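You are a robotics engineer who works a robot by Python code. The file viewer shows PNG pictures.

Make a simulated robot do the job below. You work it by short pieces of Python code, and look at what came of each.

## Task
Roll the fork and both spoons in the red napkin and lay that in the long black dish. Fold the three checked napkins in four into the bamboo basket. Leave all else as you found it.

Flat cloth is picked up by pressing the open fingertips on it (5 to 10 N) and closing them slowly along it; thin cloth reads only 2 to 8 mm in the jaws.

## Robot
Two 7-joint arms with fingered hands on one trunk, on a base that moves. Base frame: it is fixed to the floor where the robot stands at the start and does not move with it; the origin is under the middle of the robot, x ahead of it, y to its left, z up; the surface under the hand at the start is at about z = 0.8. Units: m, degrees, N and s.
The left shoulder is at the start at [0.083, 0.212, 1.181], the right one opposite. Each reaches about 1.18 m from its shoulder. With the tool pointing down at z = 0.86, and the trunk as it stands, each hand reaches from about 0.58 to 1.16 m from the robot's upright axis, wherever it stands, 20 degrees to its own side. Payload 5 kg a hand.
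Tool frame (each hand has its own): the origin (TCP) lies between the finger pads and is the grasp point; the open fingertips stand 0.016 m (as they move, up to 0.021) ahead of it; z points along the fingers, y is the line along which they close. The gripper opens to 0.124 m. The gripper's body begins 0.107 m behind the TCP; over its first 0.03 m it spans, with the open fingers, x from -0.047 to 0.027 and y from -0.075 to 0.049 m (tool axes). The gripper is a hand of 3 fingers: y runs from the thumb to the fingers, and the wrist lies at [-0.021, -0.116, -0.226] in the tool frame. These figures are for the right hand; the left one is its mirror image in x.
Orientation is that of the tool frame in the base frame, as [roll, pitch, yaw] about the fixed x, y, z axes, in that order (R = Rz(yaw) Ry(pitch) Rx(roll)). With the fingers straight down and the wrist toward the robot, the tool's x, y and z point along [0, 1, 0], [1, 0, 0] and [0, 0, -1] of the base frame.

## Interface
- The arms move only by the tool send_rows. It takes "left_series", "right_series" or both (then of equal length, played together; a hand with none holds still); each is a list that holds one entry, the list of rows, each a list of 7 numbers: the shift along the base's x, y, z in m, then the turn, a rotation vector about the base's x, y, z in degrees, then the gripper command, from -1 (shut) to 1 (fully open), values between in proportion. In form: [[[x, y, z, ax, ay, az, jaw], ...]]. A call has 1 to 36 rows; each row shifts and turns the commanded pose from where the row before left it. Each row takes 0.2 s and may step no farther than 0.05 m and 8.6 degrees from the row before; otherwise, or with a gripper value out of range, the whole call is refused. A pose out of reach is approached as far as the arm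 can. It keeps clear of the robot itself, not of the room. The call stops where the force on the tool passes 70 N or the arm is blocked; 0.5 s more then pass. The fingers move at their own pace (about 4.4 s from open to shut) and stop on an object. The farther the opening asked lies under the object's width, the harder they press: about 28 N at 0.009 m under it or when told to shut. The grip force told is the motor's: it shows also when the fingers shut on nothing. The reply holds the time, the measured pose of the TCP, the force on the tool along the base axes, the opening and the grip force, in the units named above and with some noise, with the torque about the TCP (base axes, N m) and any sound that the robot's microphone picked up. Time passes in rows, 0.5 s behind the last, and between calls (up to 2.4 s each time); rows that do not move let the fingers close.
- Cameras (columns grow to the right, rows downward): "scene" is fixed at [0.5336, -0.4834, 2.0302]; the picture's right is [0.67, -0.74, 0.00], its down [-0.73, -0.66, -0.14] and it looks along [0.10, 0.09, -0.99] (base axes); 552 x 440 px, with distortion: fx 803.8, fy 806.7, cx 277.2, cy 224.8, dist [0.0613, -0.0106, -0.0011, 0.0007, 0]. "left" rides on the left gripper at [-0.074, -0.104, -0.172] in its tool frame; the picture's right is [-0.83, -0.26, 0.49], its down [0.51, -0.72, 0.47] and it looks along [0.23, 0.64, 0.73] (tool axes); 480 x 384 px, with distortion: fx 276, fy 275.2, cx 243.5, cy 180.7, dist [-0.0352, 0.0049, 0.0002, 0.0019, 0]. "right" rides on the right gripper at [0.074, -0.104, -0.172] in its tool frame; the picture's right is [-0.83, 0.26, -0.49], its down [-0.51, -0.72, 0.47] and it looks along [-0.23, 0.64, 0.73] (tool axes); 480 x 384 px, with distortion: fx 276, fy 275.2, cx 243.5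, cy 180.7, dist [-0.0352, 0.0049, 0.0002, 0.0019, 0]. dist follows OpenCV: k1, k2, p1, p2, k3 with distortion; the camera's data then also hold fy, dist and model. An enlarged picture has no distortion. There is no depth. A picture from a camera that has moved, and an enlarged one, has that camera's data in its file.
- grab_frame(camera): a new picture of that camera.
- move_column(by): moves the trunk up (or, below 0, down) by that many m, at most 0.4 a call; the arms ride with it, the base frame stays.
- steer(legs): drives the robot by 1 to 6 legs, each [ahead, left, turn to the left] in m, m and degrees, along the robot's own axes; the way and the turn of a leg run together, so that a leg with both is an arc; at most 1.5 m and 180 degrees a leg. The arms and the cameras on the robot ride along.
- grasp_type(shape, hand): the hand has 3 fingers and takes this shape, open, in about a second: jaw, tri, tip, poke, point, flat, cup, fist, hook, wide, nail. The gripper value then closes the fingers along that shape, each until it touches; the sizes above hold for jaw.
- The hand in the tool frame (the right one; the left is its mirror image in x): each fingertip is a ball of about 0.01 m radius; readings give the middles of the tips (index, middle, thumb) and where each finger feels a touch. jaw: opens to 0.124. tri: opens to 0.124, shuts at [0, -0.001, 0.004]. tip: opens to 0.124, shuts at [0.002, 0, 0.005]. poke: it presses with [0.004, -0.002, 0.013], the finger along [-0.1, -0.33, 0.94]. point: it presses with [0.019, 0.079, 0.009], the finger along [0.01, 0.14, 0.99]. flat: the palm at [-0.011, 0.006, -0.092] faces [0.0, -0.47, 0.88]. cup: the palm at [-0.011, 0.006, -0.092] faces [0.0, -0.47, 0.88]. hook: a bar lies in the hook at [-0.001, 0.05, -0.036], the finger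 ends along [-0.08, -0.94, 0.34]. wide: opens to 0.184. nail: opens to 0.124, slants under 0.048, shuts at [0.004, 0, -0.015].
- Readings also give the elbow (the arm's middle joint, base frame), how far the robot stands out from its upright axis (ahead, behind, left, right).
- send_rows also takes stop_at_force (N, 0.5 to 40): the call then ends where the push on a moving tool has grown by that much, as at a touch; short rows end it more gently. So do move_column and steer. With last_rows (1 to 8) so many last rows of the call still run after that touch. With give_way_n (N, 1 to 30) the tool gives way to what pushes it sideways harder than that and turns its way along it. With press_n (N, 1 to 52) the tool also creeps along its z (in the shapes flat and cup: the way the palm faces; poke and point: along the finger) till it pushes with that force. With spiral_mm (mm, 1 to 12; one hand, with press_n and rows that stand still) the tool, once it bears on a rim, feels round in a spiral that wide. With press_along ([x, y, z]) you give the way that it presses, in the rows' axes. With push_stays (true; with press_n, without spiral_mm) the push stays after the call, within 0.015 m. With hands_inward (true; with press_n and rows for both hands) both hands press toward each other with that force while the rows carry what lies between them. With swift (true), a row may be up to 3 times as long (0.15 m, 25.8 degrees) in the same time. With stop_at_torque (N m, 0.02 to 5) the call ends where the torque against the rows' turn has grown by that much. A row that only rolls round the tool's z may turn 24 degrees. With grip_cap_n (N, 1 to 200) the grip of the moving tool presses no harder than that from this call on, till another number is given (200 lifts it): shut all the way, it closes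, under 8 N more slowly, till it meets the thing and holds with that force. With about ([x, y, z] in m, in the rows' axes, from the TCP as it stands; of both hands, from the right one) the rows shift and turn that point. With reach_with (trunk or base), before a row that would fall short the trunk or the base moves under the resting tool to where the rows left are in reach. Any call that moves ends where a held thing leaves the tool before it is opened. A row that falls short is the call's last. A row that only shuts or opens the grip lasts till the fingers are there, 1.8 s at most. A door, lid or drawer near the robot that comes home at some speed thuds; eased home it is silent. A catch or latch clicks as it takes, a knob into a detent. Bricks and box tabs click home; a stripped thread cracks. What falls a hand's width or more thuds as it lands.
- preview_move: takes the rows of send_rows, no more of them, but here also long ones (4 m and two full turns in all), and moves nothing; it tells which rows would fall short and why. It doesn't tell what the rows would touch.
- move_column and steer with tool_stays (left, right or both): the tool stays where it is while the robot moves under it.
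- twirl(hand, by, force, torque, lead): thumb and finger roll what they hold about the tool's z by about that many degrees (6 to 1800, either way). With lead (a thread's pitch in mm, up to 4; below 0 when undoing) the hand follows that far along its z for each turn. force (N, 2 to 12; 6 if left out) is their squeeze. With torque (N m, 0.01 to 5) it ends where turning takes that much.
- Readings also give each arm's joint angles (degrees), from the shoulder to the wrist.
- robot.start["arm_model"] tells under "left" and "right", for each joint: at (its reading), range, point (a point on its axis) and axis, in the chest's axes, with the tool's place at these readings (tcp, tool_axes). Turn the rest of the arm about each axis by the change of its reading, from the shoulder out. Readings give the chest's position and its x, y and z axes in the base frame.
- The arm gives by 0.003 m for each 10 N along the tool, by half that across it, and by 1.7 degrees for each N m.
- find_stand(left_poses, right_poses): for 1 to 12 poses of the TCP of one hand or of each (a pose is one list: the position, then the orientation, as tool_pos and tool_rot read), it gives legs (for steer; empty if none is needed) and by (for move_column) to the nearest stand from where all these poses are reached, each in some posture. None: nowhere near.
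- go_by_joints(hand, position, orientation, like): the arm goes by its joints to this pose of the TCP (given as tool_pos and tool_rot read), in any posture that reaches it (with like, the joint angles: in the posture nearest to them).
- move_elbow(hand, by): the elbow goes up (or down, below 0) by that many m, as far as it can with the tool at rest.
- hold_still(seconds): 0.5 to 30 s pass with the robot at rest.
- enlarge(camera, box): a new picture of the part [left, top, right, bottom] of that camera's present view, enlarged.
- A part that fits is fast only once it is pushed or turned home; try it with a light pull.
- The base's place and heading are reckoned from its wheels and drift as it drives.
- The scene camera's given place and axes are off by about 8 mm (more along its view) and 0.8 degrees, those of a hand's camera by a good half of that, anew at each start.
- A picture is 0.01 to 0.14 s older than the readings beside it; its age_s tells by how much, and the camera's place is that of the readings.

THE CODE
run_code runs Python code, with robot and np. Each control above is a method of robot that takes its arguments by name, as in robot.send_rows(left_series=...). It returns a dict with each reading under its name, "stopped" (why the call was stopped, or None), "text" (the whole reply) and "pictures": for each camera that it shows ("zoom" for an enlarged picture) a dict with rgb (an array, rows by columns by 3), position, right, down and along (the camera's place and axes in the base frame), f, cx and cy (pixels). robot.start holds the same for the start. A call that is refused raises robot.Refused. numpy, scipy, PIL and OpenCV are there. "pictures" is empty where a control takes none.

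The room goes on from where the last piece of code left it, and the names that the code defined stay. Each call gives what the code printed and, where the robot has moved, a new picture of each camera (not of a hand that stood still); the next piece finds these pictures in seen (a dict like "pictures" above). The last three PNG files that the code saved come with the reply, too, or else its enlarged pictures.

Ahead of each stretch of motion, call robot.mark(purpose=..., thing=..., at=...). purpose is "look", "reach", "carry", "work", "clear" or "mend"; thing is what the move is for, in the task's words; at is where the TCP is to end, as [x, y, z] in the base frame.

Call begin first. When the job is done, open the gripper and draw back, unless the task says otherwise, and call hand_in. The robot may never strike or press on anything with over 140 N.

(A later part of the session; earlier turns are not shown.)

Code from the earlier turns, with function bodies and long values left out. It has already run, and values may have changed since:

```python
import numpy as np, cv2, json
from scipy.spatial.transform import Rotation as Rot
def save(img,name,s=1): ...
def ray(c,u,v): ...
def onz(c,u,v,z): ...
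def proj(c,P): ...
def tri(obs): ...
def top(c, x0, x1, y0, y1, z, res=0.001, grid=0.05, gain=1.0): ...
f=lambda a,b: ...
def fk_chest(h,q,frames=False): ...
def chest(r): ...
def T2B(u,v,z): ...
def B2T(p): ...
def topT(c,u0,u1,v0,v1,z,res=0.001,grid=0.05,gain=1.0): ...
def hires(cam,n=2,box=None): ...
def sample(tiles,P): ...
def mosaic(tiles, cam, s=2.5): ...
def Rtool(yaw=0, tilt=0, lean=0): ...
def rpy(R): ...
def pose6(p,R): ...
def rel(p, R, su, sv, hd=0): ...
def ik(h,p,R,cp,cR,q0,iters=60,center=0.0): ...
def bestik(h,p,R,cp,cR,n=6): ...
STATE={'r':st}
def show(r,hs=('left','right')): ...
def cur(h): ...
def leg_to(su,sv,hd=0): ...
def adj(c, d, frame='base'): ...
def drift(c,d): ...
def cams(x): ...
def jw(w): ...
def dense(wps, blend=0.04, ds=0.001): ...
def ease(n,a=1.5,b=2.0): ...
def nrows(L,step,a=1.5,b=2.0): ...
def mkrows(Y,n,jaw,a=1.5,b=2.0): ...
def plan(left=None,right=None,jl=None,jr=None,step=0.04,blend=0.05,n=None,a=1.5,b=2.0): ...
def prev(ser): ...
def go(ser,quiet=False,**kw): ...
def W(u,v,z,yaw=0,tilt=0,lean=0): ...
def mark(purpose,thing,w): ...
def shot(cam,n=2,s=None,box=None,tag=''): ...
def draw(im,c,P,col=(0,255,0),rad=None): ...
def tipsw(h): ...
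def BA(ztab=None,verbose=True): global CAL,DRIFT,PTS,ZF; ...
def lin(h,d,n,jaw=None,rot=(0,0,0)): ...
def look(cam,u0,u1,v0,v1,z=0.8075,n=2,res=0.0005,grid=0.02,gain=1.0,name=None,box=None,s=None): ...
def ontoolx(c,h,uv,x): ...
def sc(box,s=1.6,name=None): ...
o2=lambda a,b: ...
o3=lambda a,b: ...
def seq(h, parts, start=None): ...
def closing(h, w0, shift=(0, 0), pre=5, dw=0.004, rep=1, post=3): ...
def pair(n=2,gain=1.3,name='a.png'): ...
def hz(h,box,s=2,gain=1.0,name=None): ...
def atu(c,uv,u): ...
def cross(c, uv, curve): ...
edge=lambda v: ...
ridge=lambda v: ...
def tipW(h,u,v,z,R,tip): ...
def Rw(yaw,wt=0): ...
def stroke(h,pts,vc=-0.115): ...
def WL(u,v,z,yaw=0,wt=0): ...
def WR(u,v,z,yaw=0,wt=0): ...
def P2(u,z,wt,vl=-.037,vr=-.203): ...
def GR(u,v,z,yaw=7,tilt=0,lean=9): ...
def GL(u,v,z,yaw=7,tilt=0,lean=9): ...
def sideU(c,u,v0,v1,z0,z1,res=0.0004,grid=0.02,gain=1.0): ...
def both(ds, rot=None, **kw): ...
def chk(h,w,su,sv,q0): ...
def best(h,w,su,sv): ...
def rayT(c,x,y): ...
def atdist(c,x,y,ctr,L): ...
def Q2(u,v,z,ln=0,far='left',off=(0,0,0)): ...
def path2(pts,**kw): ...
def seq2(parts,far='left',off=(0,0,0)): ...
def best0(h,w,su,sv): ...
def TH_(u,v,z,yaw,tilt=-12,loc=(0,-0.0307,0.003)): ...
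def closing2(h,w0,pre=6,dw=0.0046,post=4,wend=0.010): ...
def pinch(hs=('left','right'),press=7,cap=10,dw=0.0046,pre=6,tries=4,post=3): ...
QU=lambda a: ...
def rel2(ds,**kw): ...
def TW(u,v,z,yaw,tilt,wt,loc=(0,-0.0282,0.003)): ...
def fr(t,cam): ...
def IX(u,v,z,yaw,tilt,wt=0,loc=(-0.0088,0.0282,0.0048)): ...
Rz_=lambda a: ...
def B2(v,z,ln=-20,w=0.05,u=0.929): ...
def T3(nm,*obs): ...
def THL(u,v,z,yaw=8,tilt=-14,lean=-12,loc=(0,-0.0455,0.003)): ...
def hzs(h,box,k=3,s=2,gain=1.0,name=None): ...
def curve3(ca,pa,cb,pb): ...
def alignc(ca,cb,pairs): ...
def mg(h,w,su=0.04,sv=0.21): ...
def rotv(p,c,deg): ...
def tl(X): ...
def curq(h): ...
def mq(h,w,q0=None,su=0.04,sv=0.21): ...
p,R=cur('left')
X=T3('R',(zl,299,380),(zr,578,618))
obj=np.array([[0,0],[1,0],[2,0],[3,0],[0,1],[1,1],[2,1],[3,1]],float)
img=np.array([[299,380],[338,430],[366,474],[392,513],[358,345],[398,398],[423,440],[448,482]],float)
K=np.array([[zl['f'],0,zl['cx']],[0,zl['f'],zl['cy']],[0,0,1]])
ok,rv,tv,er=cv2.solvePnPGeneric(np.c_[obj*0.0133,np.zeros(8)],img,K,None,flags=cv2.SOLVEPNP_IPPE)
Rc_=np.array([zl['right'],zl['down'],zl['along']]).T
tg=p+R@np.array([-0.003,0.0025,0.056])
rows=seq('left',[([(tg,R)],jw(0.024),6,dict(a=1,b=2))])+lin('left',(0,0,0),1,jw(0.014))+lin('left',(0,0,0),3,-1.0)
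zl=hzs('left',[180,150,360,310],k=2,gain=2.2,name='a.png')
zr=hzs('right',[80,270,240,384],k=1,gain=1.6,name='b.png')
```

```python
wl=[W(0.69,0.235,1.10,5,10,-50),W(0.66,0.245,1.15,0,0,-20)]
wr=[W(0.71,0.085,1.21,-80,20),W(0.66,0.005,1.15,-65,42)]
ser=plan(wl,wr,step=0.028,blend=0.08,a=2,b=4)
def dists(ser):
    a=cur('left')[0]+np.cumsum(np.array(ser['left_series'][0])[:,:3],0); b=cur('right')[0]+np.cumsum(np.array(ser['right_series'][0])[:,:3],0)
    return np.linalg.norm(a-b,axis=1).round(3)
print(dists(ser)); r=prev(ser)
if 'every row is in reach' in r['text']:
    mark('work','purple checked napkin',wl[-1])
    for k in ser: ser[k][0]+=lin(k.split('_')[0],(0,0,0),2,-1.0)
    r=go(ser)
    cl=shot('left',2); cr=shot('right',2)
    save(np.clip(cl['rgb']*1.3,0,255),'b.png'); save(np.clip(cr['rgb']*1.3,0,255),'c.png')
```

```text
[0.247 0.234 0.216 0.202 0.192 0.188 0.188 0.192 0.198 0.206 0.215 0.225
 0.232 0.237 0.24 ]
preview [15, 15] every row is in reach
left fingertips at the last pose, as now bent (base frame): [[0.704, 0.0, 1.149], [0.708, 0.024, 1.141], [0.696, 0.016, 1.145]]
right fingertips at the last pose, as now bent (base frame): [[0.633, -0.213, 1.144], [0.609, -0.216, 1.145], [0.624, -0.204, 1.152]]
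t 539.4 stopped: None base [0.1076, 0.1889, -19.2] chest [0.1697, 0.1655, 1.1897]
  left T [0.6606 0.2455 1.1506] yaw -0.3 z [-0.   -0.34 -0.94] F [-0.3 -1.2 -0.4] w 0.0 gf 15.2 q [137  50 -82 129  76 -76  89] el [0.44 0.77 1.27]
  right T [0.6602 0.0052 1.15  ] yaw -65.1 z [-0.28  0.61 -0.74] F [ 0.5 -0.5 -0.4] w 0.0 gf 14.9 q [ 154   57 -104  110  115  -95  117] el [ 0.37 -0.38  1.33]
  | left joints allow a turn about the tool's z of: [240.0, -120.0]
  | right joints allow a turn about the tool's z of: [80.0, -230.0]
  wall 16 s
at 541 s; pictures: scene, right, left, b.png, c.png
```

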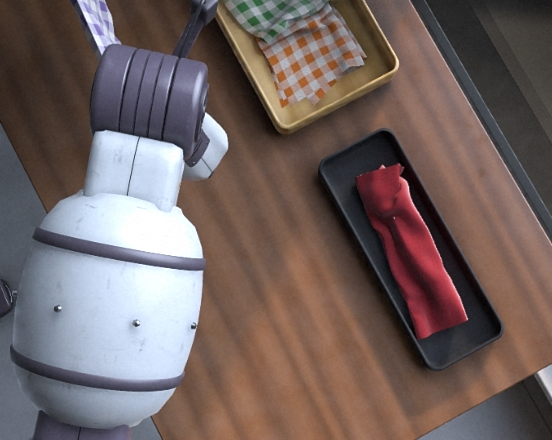

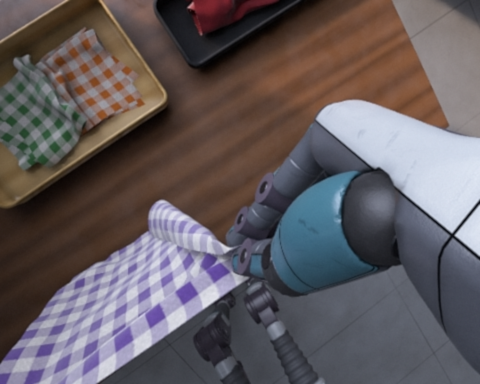

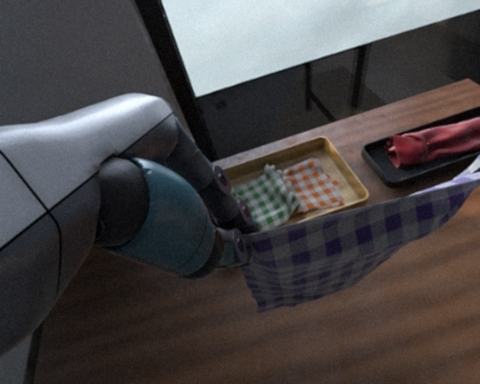

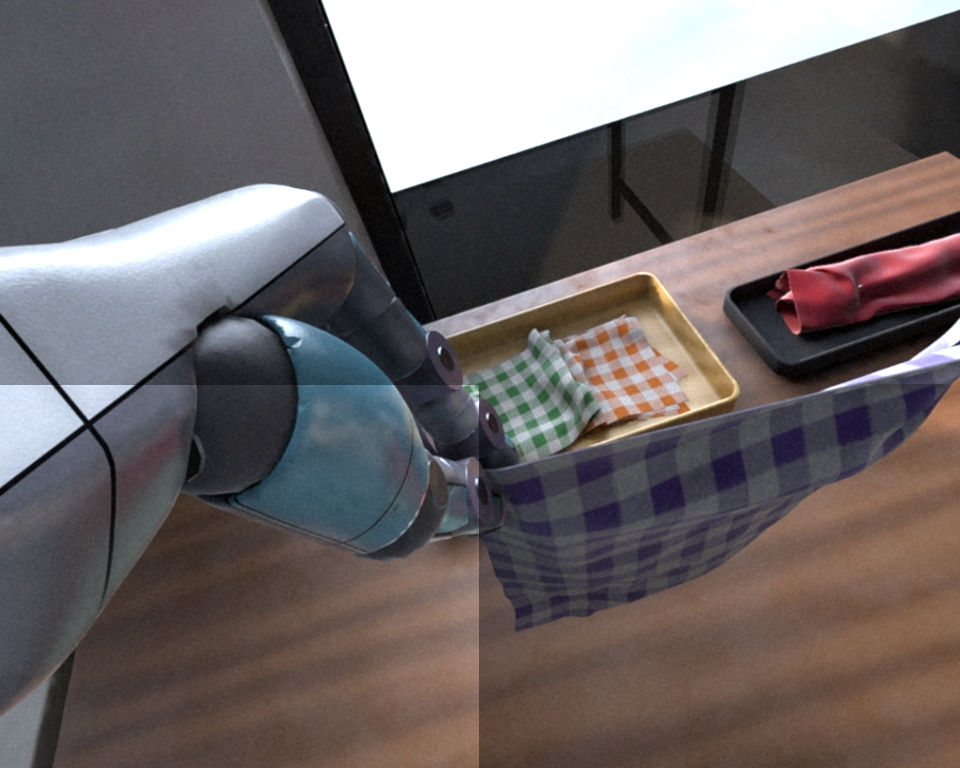

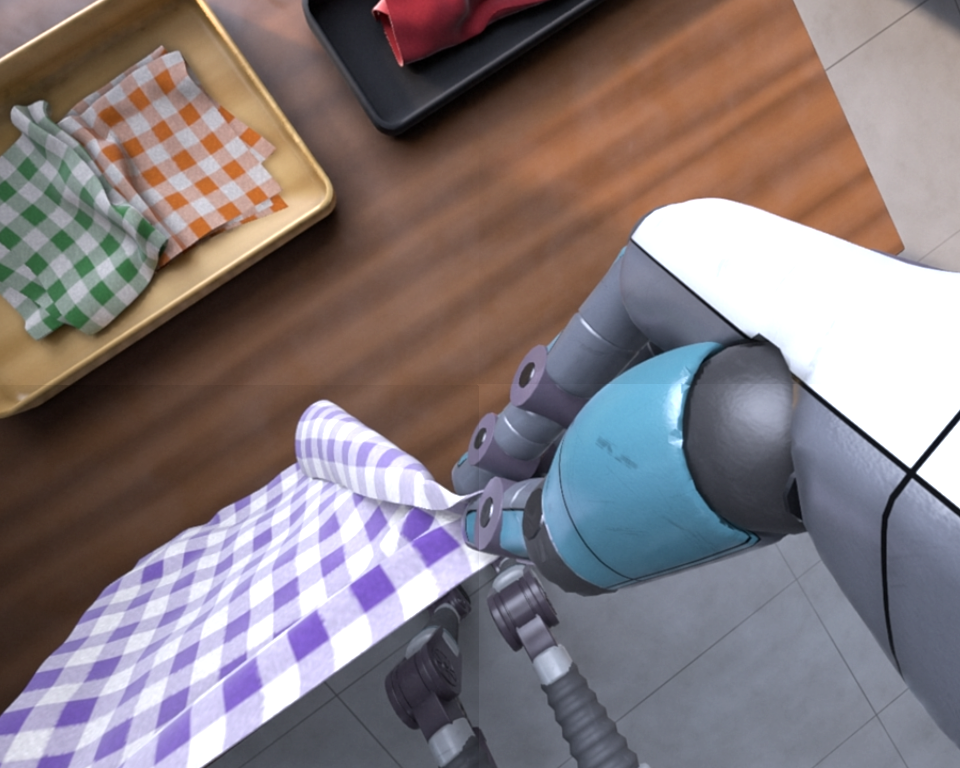

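```python
R0r=Rtool(-65,42)
def RR(a,base=None): return (R0r if base is None else base)@Rot.from_rotvec([0,0,np.radians(a)]).as_matrix()
for base,nm in ((R0r,'-65/42'),(Rtool(-80,50),'-80/50'),(Rtool(-90,55),'-90/55')):
  for a in (0,30,50,70):
    Rr_=RR(a,base); print(nm,a,'x',B2T(Rr_[:,0]).round(2),[(u,z,mq('right',(T2B(u,0.005,z),Rr_))) for (u,z) in ((0.66,1.15),(0.62,1.08),(0.72,1.02),(0.85,0.96),(0.72,0.92),(0.64,0.85))])
zr=hzs('right',[110,180,260,290],k=1,gain=1.0,name='a.png'); zs=sc([40,0,160,80],1.6,'b.png')
```

```text
-65/42 0 x [ 0.91  0.42 -0.  ] [(0.66, 1.15, 12), (0.62, 1.08, 17), (0.72, 1.02, 21), (0.85, 0.96, 24), (0.72, 0.92, 27), (0.64, 0.85, 26)]
-65/42 30 x [ 0.94  0.03 -0.33] [(0.66, 1.15, 5), (0.62, 1.08, 10), (0.72, 1.02, 12), (0.85, 0.96, 13), (0.72, 0.92, 18), (0.64, 0.85, 23)]
-65/42 50 x [ 0.82 -0.24 -0.51] [(0.66, 1.15, 2), (0.62, 1.08, 8), (0.72, 1.02, 8), (0.85, 0.96, 5), (0.72, 0.92, 14), (0.64, 0.85, 18)]
-65/42 70 x [ 0.61 -0.49 -0.63] [(0.66, 1.15, 1), (0.62, 1.08, 0), (0.72, 1.02, 5), (0.85, 0.96, 0), (0.72, 0.92, 10), (0.64, 0.85, 7)]
-80/50 0 x [0.98 0.17 0.  ] [(0.66, 1.15, 17), (0.62, 1.08, 22), (0.72, 1.02, 26), (0.85, 0.96, 28), (0.72, 0.92, 33), (0.64, 0.85, 25)]
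-80/50 30 x [ 0.91 -0.17 -0.38] [(0.66, 1.15, 11), (0.62, 1.08, 16), (0.72, 1.02, 18), (0.85, 0.96, 16), (0.72, 0.92, 23), (0.64, 0.85, 23)]
-80/50 50 x [ 0.72 -0.37 -0.59] [(0.66, 1.15, 5), (0.62, 1.08, 4), (0.72, 1.02, 13), (0.85, 0.96, 9), (0.72, 0.92, 16), (0.64, 0.85, 12)]
-80/50 70 x [ 0.44 -0.54 -0.72] [(0.66, 1.15, 0), (0.62, 1.08, 0), (0.72, 1.02, 1), (0.85, 0.96, 2), (0.72, 0.92, 4), (0.64, 0.85, 2)]
-90/55 0 x [ 1.  0. -0.] [(0.66, 1.15, 22), (0.62, 1.08, 21), (0.72, 1.02, 31), (0.85, 0.96, 32), (0.72, 0.92, 34), (0.64, 0.85, 23)]
-90/55 30 x [ 0.87 -0.29 -0.41] [(0.66, 1.15, 10), (0.62, 1.08, 9), (0.72, 1.02, 18), (0.85, 0.96, 21), (0.72, 0.92, 21), (0.64, 0.85, 18)]
-90/55 50 x [ 0.64 -0.44 -0.63] [(0.66, 1.15, 0), (0.62, 1.08, 0), (0.72, 1.02, 7), (0.85, 0.96, 14), (0.72, 0.92, 11), (0.64, 0.85, 9)]
-90/55 70 x [ 0.34 -0.54 -0.77] [(0.66, 1.15, -5), (0.62, 1.08, 0), (0.72, 1.02, 0), (0.85, 0.96, 5), (0.72, 0.92, 0), (0.64, 0.85, 0)]
at 541 s; pictures: a.png, b.png
```

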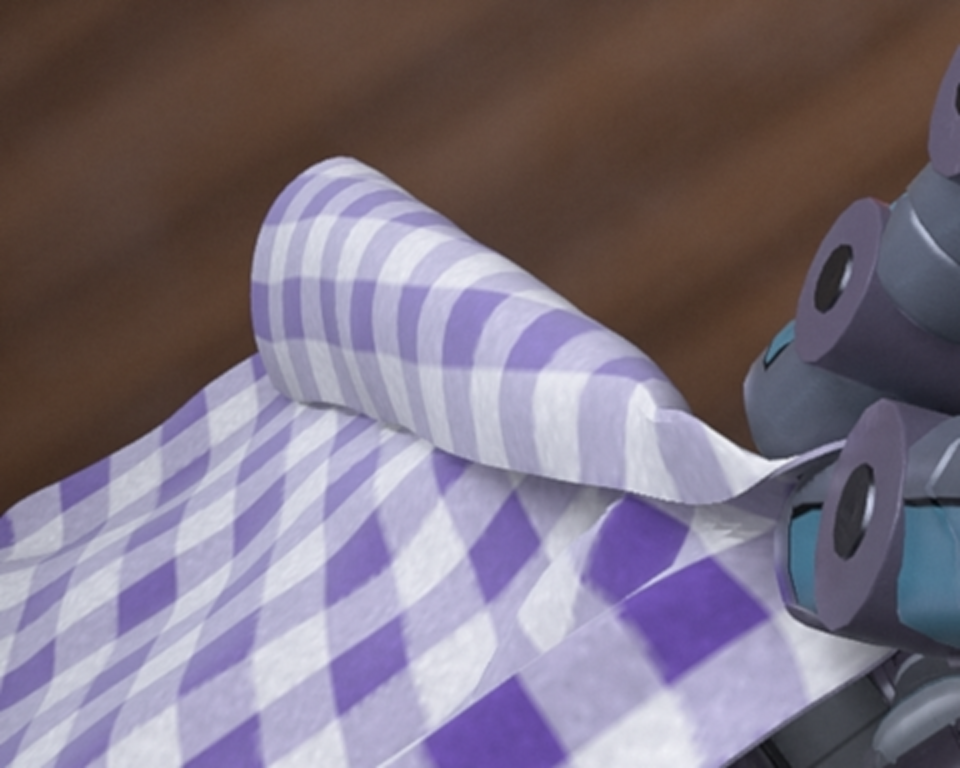

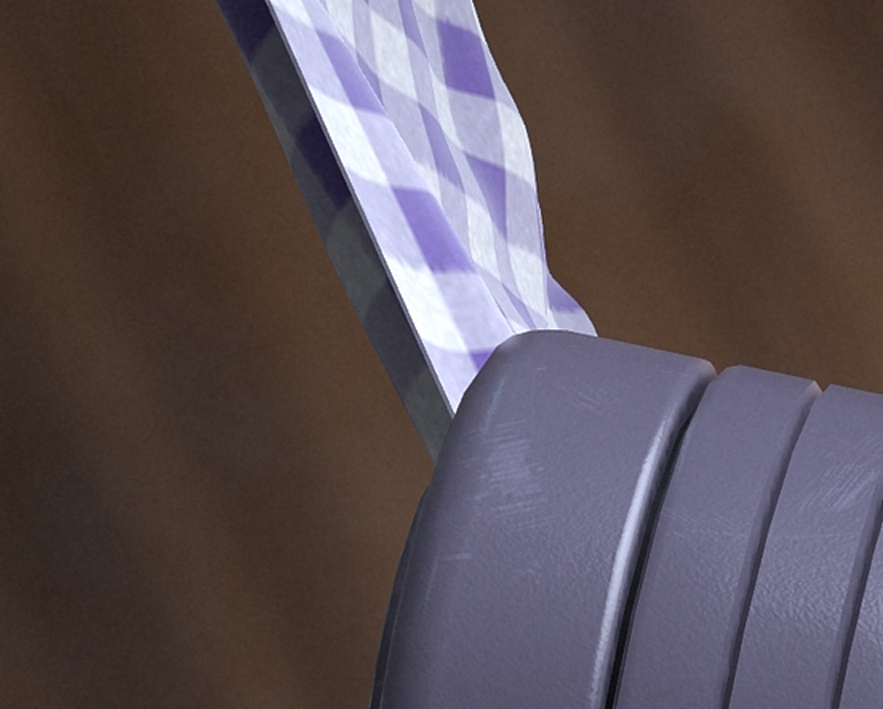

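```python
R1r=RR(50,Rtool(-80,50))
wl=[W(0.67,0.248,1.11,0,0,-20)]; wr=[(T2B(0.67,0.005,1.11),R1r)]
ser=plan(wl,wr,step=0.035,blend=0.05,a=1.5,b=1.5)
print(dists(ser)); r=prev(ser)
if 'every row is in reach' in r['text']:
    for k in ser: ser[k][0]+=lin(k.split('_')[0],(0,0,0),2,-1.0)
    r=go(ser)
    cl=shot('left',2); cr=shot('right',2)
    save(np.clip(cl['rgb']*1.3,0,255),'b.png'); save(np.clip(cr['rgb']*1.1,0,255),'c.png')
```

```text
[0.24  0.241 0.241 0.241 0.241 0.242 0.242 0.242 0.242 0.243 0.243 0.243]
preview [12, 12] every row is in reach
left fingertips at the last pose, as now bent (base frame): [[0.714, -0.001, 1.108], [0.718, 0.023, 1.101], [0.706, 0.015, 1.105]]
right fingertips at the last pose, as now bent (base frame): [[0.636, -0.221, 1.099], [0.623, -0.206, 1.115], [0.64, -0.212, 1.112]]
t 543.6 stopped: None base [0.1076, 0.1889, -19.2] chest [0.1695, 0.1653, 1.1895]
  left T [0.6689 0.2479 1.1098] yaw 0.2 z [ 0.   -0.34 -0.94] F [-0.4 -0.4  0. ] w 0.0 gf 15.0 q [133  50 -84 130  71 -74  90] el [0.45 0.77 1.25]
  right T [0.6694 0.0051 1.1102] yaw -141.5 z [-0.14  0.75 -0.64] F [ 0.6 -1.8 -0.3] w 0.0 gf 15.2 q [ 151   52 -113   97  141 -101  161] el [ 0.41 -0.36  1.32]
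  | left joints allow a turn about the tool's z of: [240.0, -120.0]
  | right joints allow a turn about the tool's z of: [20.0, -340.0]
  wall 10 s
at 545 s; pictures: scene, right, left, b.png, c.png
```

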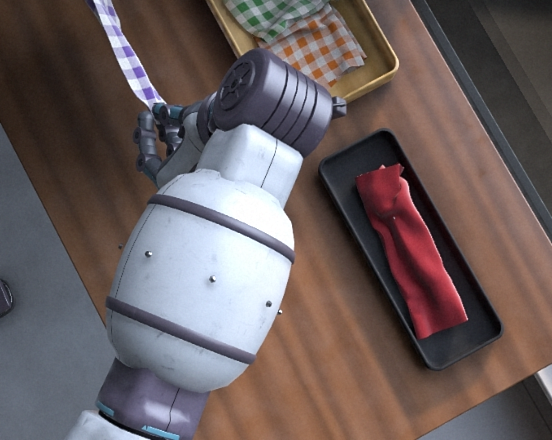

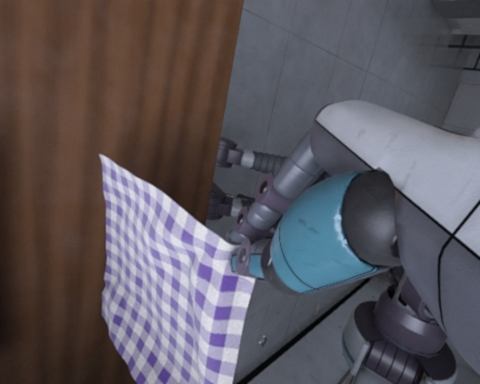

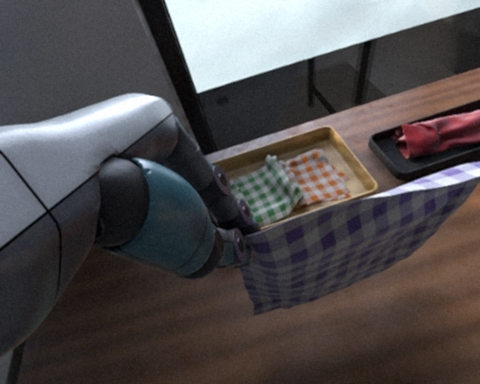

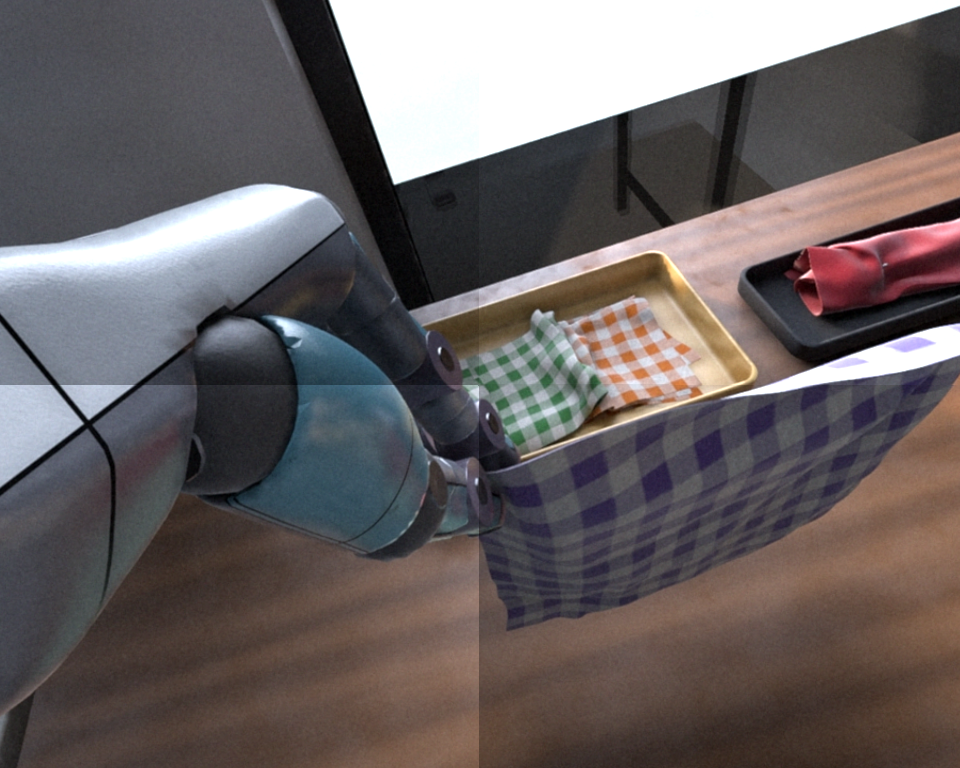

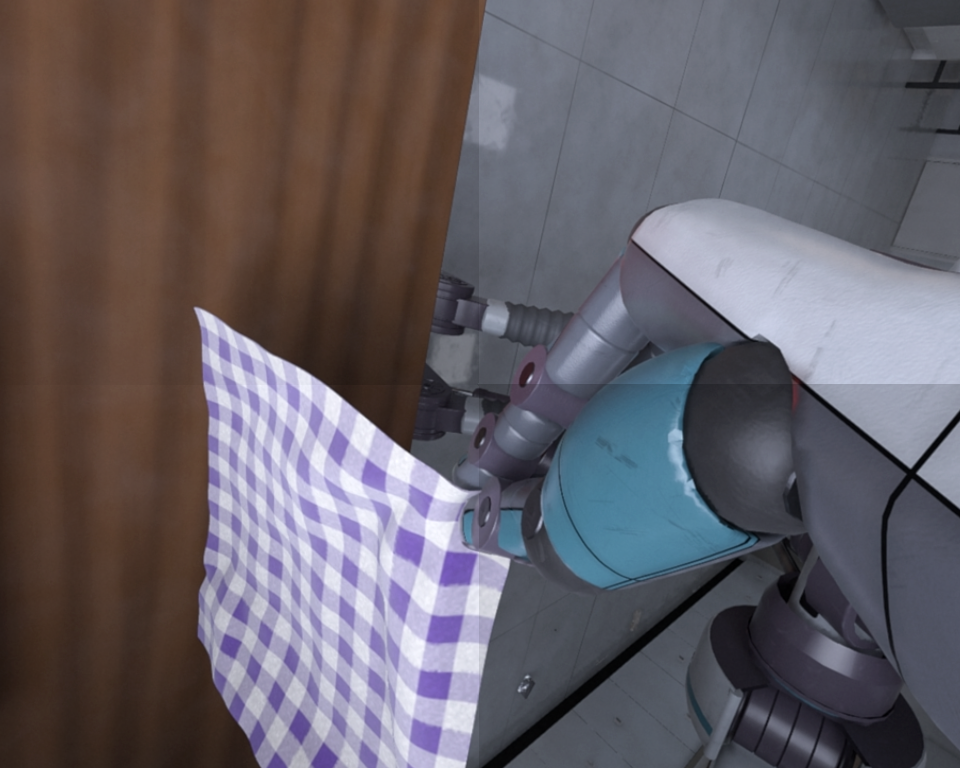

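```python
VL,VR=0.249,0.005
def PP(u,z,a=50,base=(-80,50),lt=0,ll=-20,du=0,dz=0):
    return W(u+du,VL,z+dz,0,lt,ll),(T2B(u,VR,z),RR(a,Rtool(*base)))
p1=[PP(0.635,1.09,45)]
p2=[PP(0.645,1.068,45),PP(0.70,1.02,45),PP(0.77,0.965,45),PP(0.825,0.935,45)]
ser=plan([x[0] for x in p1],[x[1] for x in p1],step=0.012,a=2,b=2)
ser['left_series'][0]+=seq('left',[([x[0] for x in p2],-1.0,16,dict(a=1.5,b=2))],start=p1[-1][0])
ser['right_series'][0]+=seq('right',[([x[1] for x in p2],-1.0,16,dict(a=1.5,b=2))],start=p1[-1][1])
print(dists(ser)); r=prev(ser)
if 'every row is in reach' in r['text']:
    mark('work','purple checked napkin',p2[-1][0])
    r=go(ser)
    cl,i1=look('left',0.56,0.86,-0.06,0.32,z=0.805,res=0.0005,gain=1.3); cr,i2=look('right',0.56,0.86,-0.06,0.32,z=0.808,res=0.0005,gain=1.1); cs,i3=look('scene',0.56,0.86,-0.06,0.32,z=0.808,res=0.0005)
    save(np.hstack([i1,i2]),'a.png'); save(i3,'b.png')
```

```text
[0.243 0.243 0.243 0.244 0.244 0.244 0.244 0.244 0.244 0.244 0.244 0.244
 0.244 0.244 0.244 0.244 0.244 0.244 0.244 0.244 0.244 0.244]
preview [22, 22] every row is in reach
left fingertips at the last pose, as now bent (base frame): [[0.861, -0.051, 0.934], [0.865, -0.028, 0.926], [0.854, -0.036, 0.93]]
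right fingertips at the last pose, as now bent (base frame): [[0.783, -0.272, 0.924], [0.769, -0.258, 0.938], [0.789, -0.264, 0.937]]
t 549.9 stopped: None base [0.1076, 0.1889, -19.2] chest [0.1694, 0.1654, 1.19]
  left T [0.8254 0.2485 0.935 ] yaw -0.3 z [-0.   -0.34 -0.94] F [-0.3 -0.6  0.1] w 0.0 gf 14.8 q [120  44 -93 109  57 -57  81] el [0.49 0.73 1.17]
  right T [0.8253 0.0053 0.9352] yaw -137.4 z [-0.14  0.75 -0.64] F [ 0.5 -1.6 -0.3] w 0.0 gf 14.3 q [ 133   38 -116   70  133  -96  140] el [ 0.52 -0.27  1.25]
  | left joints allow a turn about the tool's z of: [220.0, -120.0]
  | right joints allow a turn about the tool's z of: [50.0, -300.0]
  wall 19 s
at 550 s; pictures: scene, right, left, a.png, b.png
```

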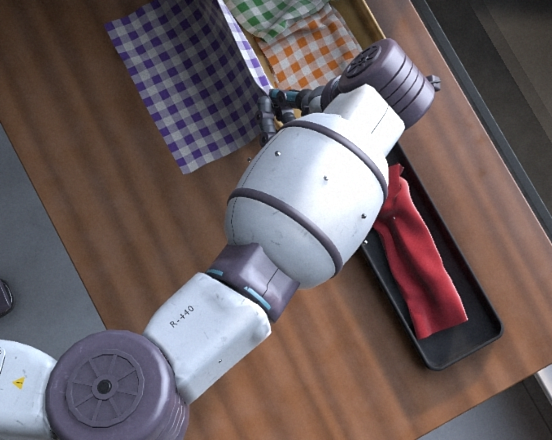

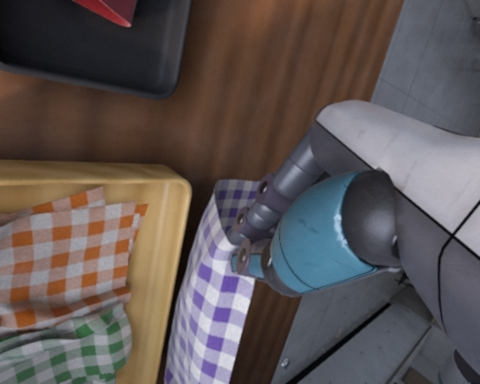

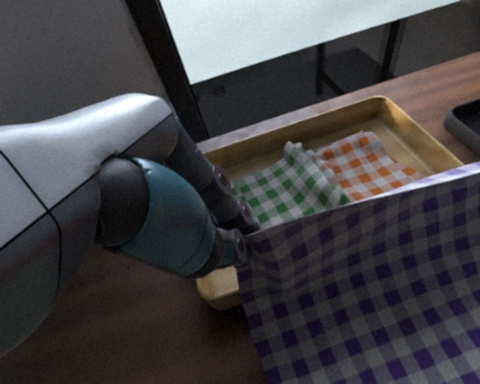

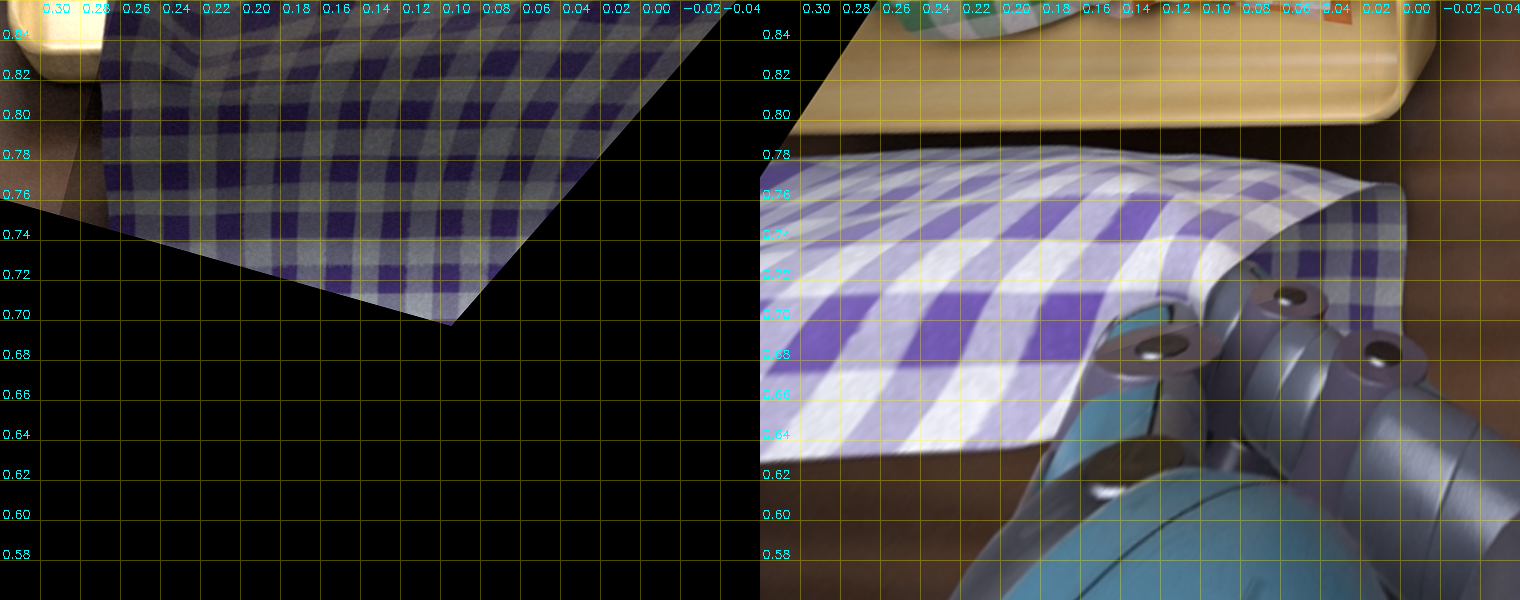

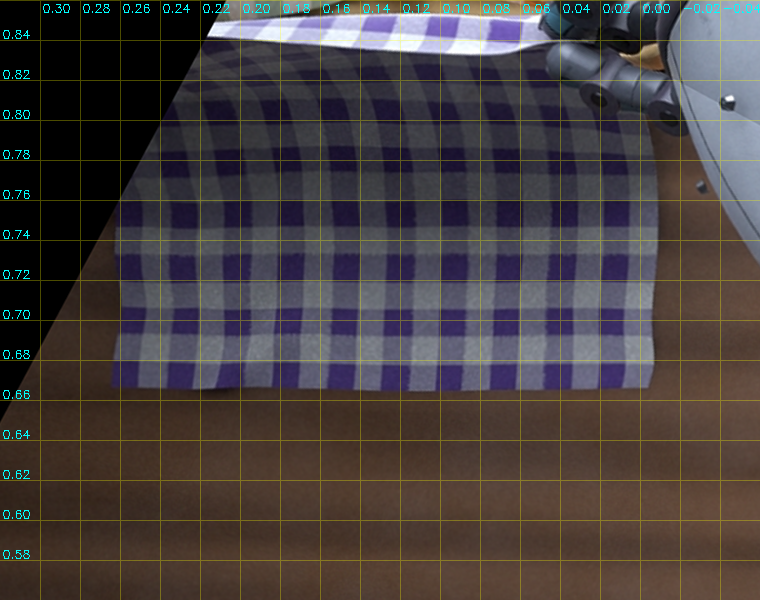

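```python
VL,VR=0.252,0.009
p3=[PP(0.785,0.915,35,(-80,48),-8,-18),PP(0.745,0.893,20,(-82,45),-16,-15),PP(0.71,0.868,8,(-84,40),-22,-12,dz=-0.003)]
ser=plan([x[0] for x in p3],[x[1] for x in p3],step=0.022,a=1.5,b=2,blend=0.04)
print(dists(ser)); r=prev(ser)
if 'every row is in reach' in r['text']:
    mark('work','purple checked napkin',T2B(0.68,0.252,0.83))
    r=go(ser)
    cl,i1=look('left',0.58,0.86,-0.06,0.32,z=0.805,res=0.0005,gain=1.3); cr,i2=look('right',0.58,0.86,-0.06,0.32,z=0.808,res=0.0005,gain=1.1); cs,i3=look('scene',0.58,0.86,-0.06,0.32,z=0.808,res=0.0005)
    save(np.hstack([i1,i2]),'a.png'); save(i3,'b.png')
```

```text
[0.243 0.243 0.243 0.243 0.243 0.243 0.243 0.243 0.243 0.243 0.243]
preview [11, 11] every row is in reach
left fingertips at the last pose, as now bent (base frame): [[0.754, -0.01, 0.864], [0.76, 0.014, 0.859], [0.749, 0.006, 0.858]]
right fingertips at the last pose, as now bent (base frame): [[0.681, -0.231, 0.859], [0.659, -0.222, 0.863], [0.676, -0.219, 0.871]]
t 552.7 stopped: None base [0.1076, 0.1889, -19.2] chest [0.1689, 0.1657, 1.1903]
  left T [0.7096 0.2517 0.8653] yaw -0.1 z [ 0.37 -0.21 -0.91] F [-0.5 -0.7  0. ] w 0.0 gf 15.3 q [107  48 -98 132  10 -73 102] el [0.46 0.75 1.09]
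  right T [0.7098 0.0088 0.8687] yaw -93.9 z [-0.07  0.64 -0.76] F [ 0.7 -1.3 -0.4] w 0.0 gf 15.0 q [ 139   52 -121  109  101  -71  141] el [ 0.43 -0.36  1.26]
  | left joints allow a turn about the tool's z of: [350.0, -80.0]
  | right joints allow a turn about the tool's z of: [80.0, -100.0]
  wall 10 s
at 553 s; pictures: scene, right, left, a.png, b.png
```

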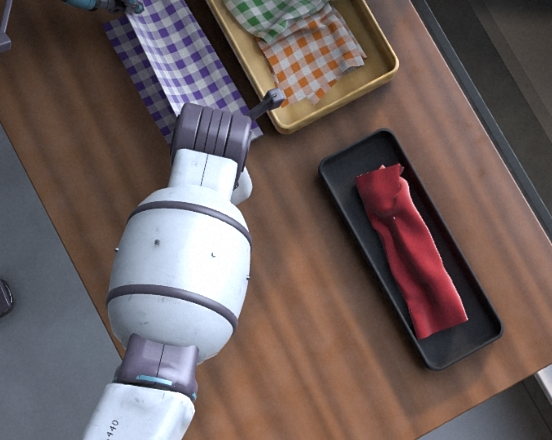

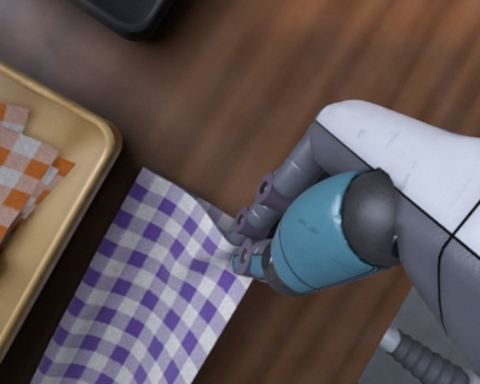

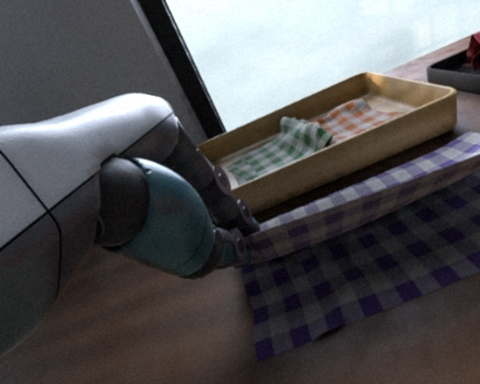

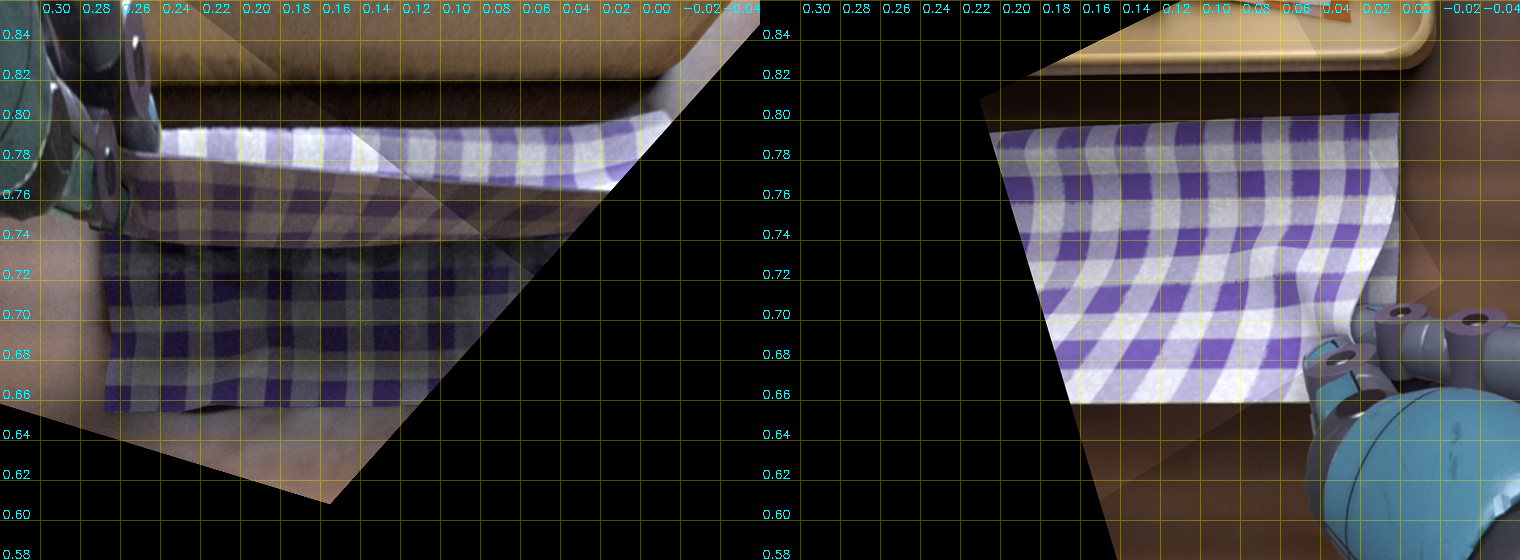

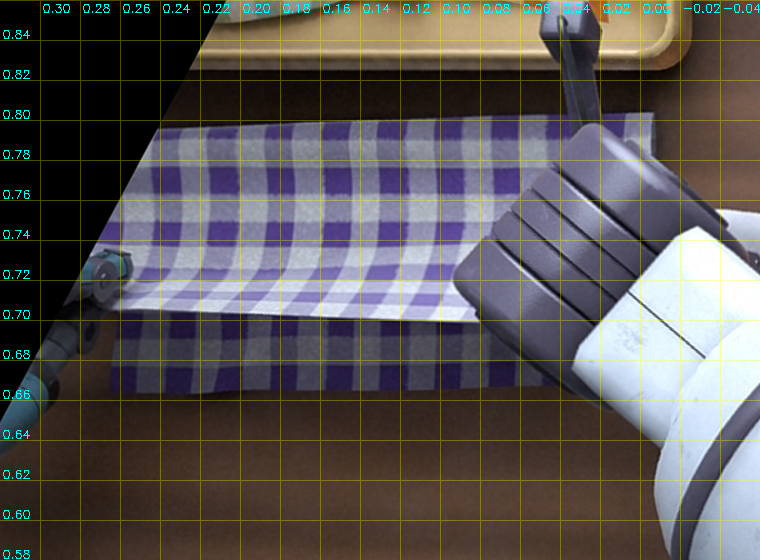

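```python
wl=[W(0.688,0.252,0.843,0,-23,-10),W(0.677,0.252,0.828,0,-22,-8)]
wr=[W(0.688,0.010,0.848,-86,32),W(0.676,0.011,0.833,-86,25)]
ser=plan(wl,wr,step=0.015,a=1.5,b=2,blend=0.03)
print(dists(ser)); r=prev(ser)
if 'every row is in reach' in r['text']:
    r=go(ser)
    cl,i1=look('left',0.58,0.86,-0.06,0.32,z=0.805,res=0.0005,gain=1.3); cr,i2=look('right',0.58,0.86,-0.06,0.32,z=0.808,res=0.0005,gain=1.1); cs,i3=look('scene',0.58,0.86,-0.06,0.32,z=0.808,res=0.0005)
    save(np.hstack([i1,i2]),'a.png'); save(i3,'b.png'); zl=hzs('left',[200,200,400,340],k=2,gain=1.8,name='c.png')
```

```text
[0.243 0.243 0.242 0.242 0.242 0.242 0.241 0.241 0.241]
preview [9, 9] every row is in reach
left fingertips at the last pose, as now bent (base frame): [[0.724, 0.002, 0.826], [0.729, 0.026, 0.822], [0.718, 0.017, 0.821]]
right fingertips at the last pose, as now bent (base frame): [[0.65, -0.218, 0.826], [0.627, -0.211, 0.826], [0.643, -0.205, 0.832]]
t 554.9 stopped: None base [0.1076, 0.1889, -19.2] chest [0.1695, 0.1654, 1.1896]
  left T [0.6775 0.2525 0.8276] yaw 0.1 z [ 0.37 -0.14 -0.92] F [-0.1 -1.2  0.1] w 0.0 gf 15.2 q [ 104   45 -102  134    4  -81  103] el [0.46 0.74 1.07]
  right T [0.6765 0.011  0.8327] yaw -86.2 z [-0.02  0.42 -0.91] F [ 0.5 -0.  -0.5] w 0.0 gf 15.2 q [ 138   48 -123  117   85  -78  154] el [ 0.45 -0.34  1.26]
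  | left joints allow a turn about the tool's z of: [100.0, -70.0]
  | right joints allow a turn about the tool's z of: [60.0, -110.0]
  wall 10 s
at 555 s; pictures: scene, right, left, a.png, b.png, c.png
```

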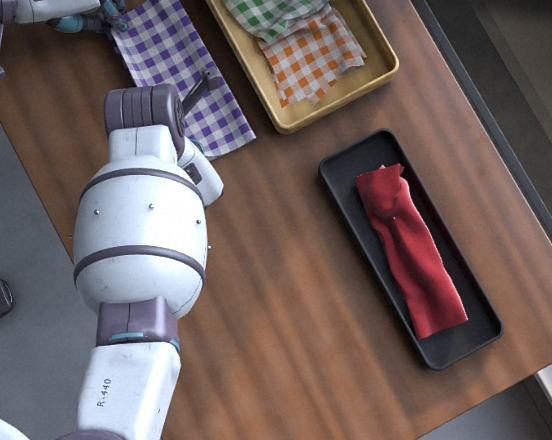

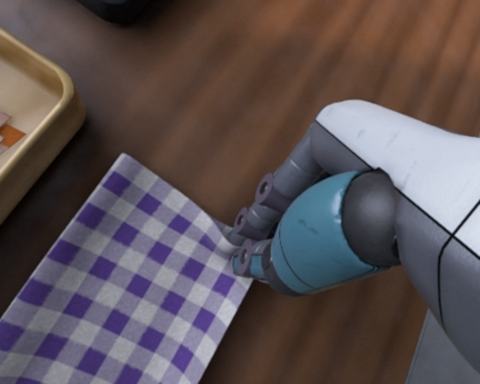

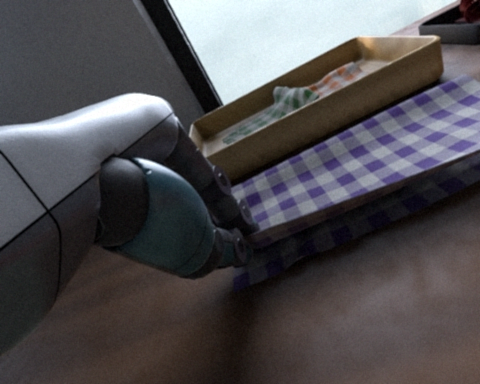

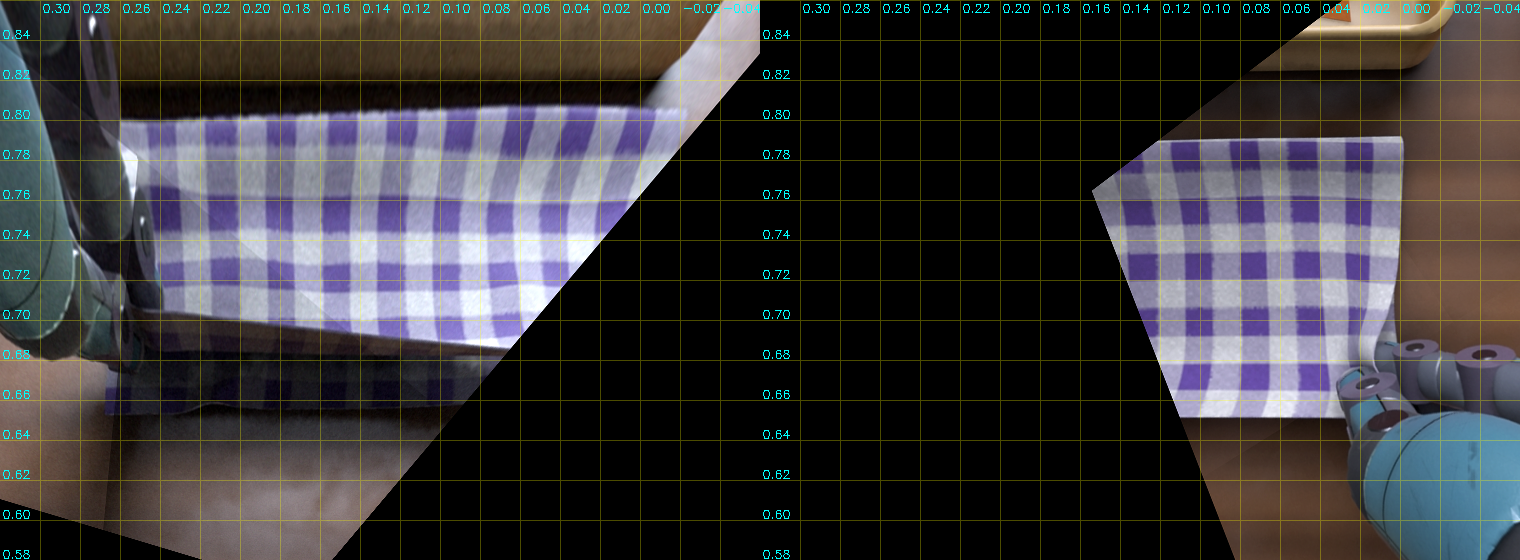

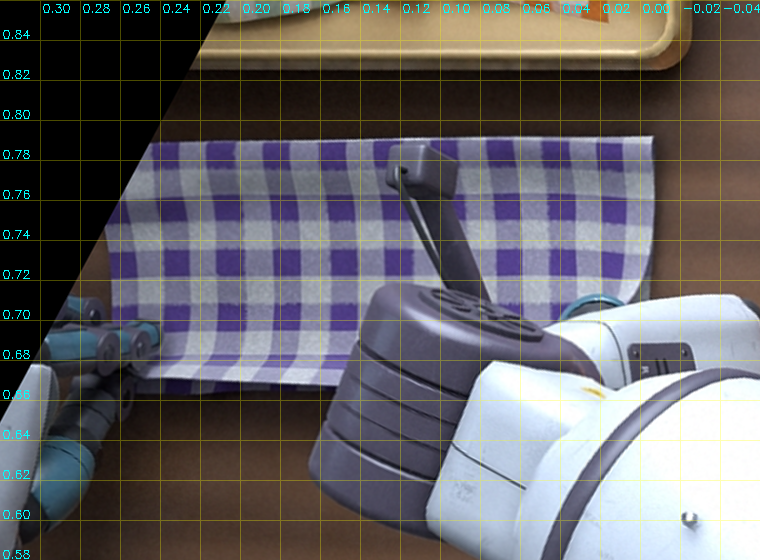

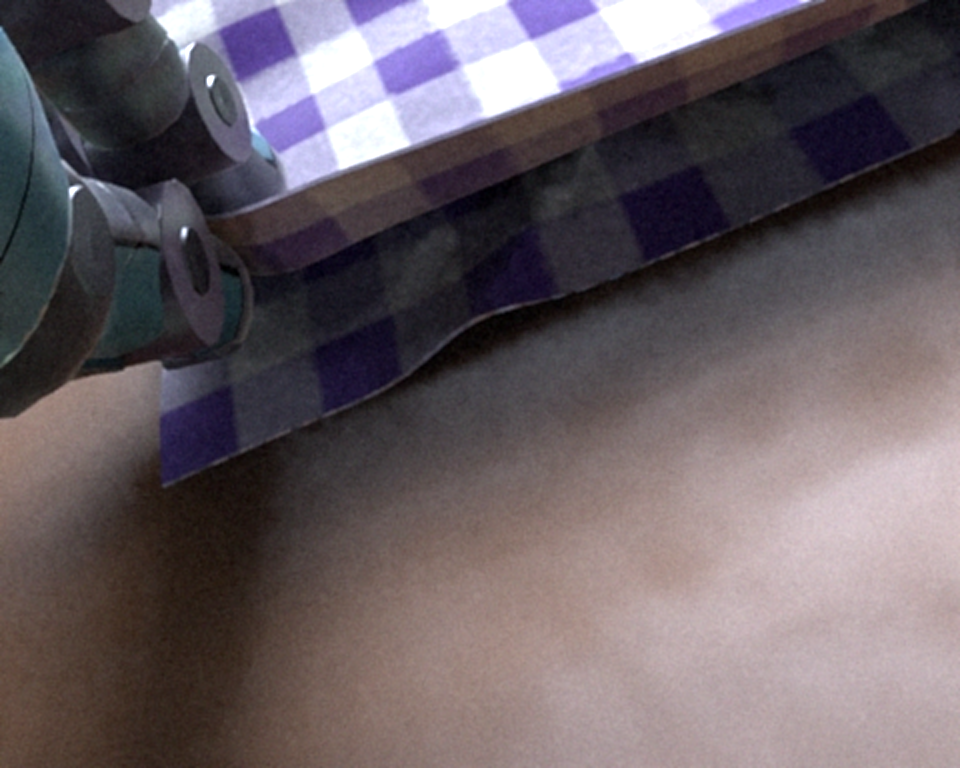

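```python
mark('clear','purple checked napkin',T2B(0.66,0.27,0.88))
def op(h,d):
    return lin(h,(d[0]*0.3,d[1]*0.3,0.002),1,jw(0.012))+lin(h,(d[0]*0.35,d[1]*0.35,0.0025),1,jw(0.022))+lin(h,(d[0]*0.35,d[1]*0.35,0.0025),1,jw(0.034))+lin(h,(0,0,0.002),1,jw(0.034))
ser={'left_series':[op('left',(0.002,0))],'right_series':[op('right',(0.002,0))]}
pl,Rl=cur('left'); pr,Rr=cur('right'); sl=(pl+T2B(0.002,0,0.009),Rl); sr=(pr+T2B(0.002,0,0.009),Rr)
wl=[(sl[0]+T2B(0,0.004,0.035),Rl),W(0.72,0.28,0.93,-35,-5),W(0.764,0.25,0.94,-85)]
wr=[(sr[0]+T2B(0,-0.004,0.035),Rr),W(0.70,-0.03,0.93,-20,10),W(0.69,-0.02,0.94,45),W(0.686,0.0,0.94,85)]
rr=seq('right',[(wr,jw(0.07),None,dict(a=1.5,b=2,step=0.043,blend=0.06))],start=sr)
rl=seq('left',[(wl,jw(0.07),len(rr),dict(a=1.5,b=2,blend=0.06))],start=sl)
for k in range(3): rr[k][6]=rl[k][6]=jw(0.034)
ser['left_series'][0]+=rl; ser['right_series'][0]+=rr
r=prev(ser)
```

```text
preview [29, 29] every row is in reach
left fingertips at the last pose, as now bent (base frame): [[0.793, -0.019, 0.935], [0.818, -0.022, 0.936], [0.808, -0.011, 0.936]]
right fingertips at the last pose, as now bent (base frame): [[0.64, -0.221, 0.935], [0.662, -0.231, 0.935], [0.644, -0.236, 0.936]]
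at 555 s; pictures: scene
```

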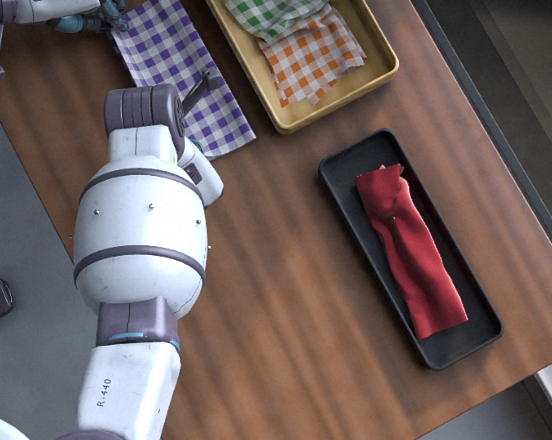

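```python
ser={'left_series':[op('left',(0.002,0))],'right_series':[op('right',(0.002,0))]}
wl=[(sl[0]+T2B(0,0.004,0.035),Rl),W(0.72,0.28,0.93,-35,-5)]
wr=[(sr[0]+T2B(0,-0.004,0.035),Rr),W(0.71,-0.04,0.93,-5,5)]
rr=seq('right',[(wr,jw(0.07),None,dict(a=1.5,b=1.5,step=0.043,blend=0.06))],start=sr)
rl=seq('left',[(wl,jw(0.07),len(rr),dict(a=1.5,b=1.5,blend=0.06))],start=sl)
for k in range(4): rr[k][6]=rl[k][6]=jw(0.034)
ser['left_series'][0]+=rl; ser['right_series'][0]+=rr
r=go(ser)
cl,i1=look('left',0.60,0.84,-0.06,0.32,z=0.807,res=0.0005,gain=1.3); cr,i2=look('right',0.60,0.84,-0.06,0.32,z=0.810,res=0.0005,gain=1.1); cs,i3=look('scene',0.60,0.84,-0.06,0.32,z=0.81,res=0.0004)
save(np.hstack([i1,i2]),'a.png'); save(i3,'b.png'); save(np.clip(cl['rgb']*1.3,0,255),'c.png')
```

```text
t 559.0 stopped: None base [0.1076, 0.1889, -19.2] chest [0.1695, 0.1657, 1.1894]
  left T [0.72   0.2802 0.93  ] yaw -35.0 z [ 0.07 -0.05 -1.  ] F [-0.2 -0.2  0.1] w 0.0675 gf 0.0 q [ 129   51 -103  123   58  -49   50] el [0.45 0.78 1.21]
  right T [ 0.71   -0.0399  0.9297] yaw -5.0 z [-0.09  0.   -1.  ] F [-0.3 -0.1 -0.3] w 0.0678 gf 0.1 q [ 144   62 -119  124   62  -66   75] el [ 0.36 -0.41  1.26]
  | left joints allow a turn about the tool's z of: [210.0, -120.0]
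  | right joints allow a turn about the tool's z of: [110.0, -230.0]
  wall 11 s
at 559 s; pictures: scene, right, left, a.png, b.png, c.png
```

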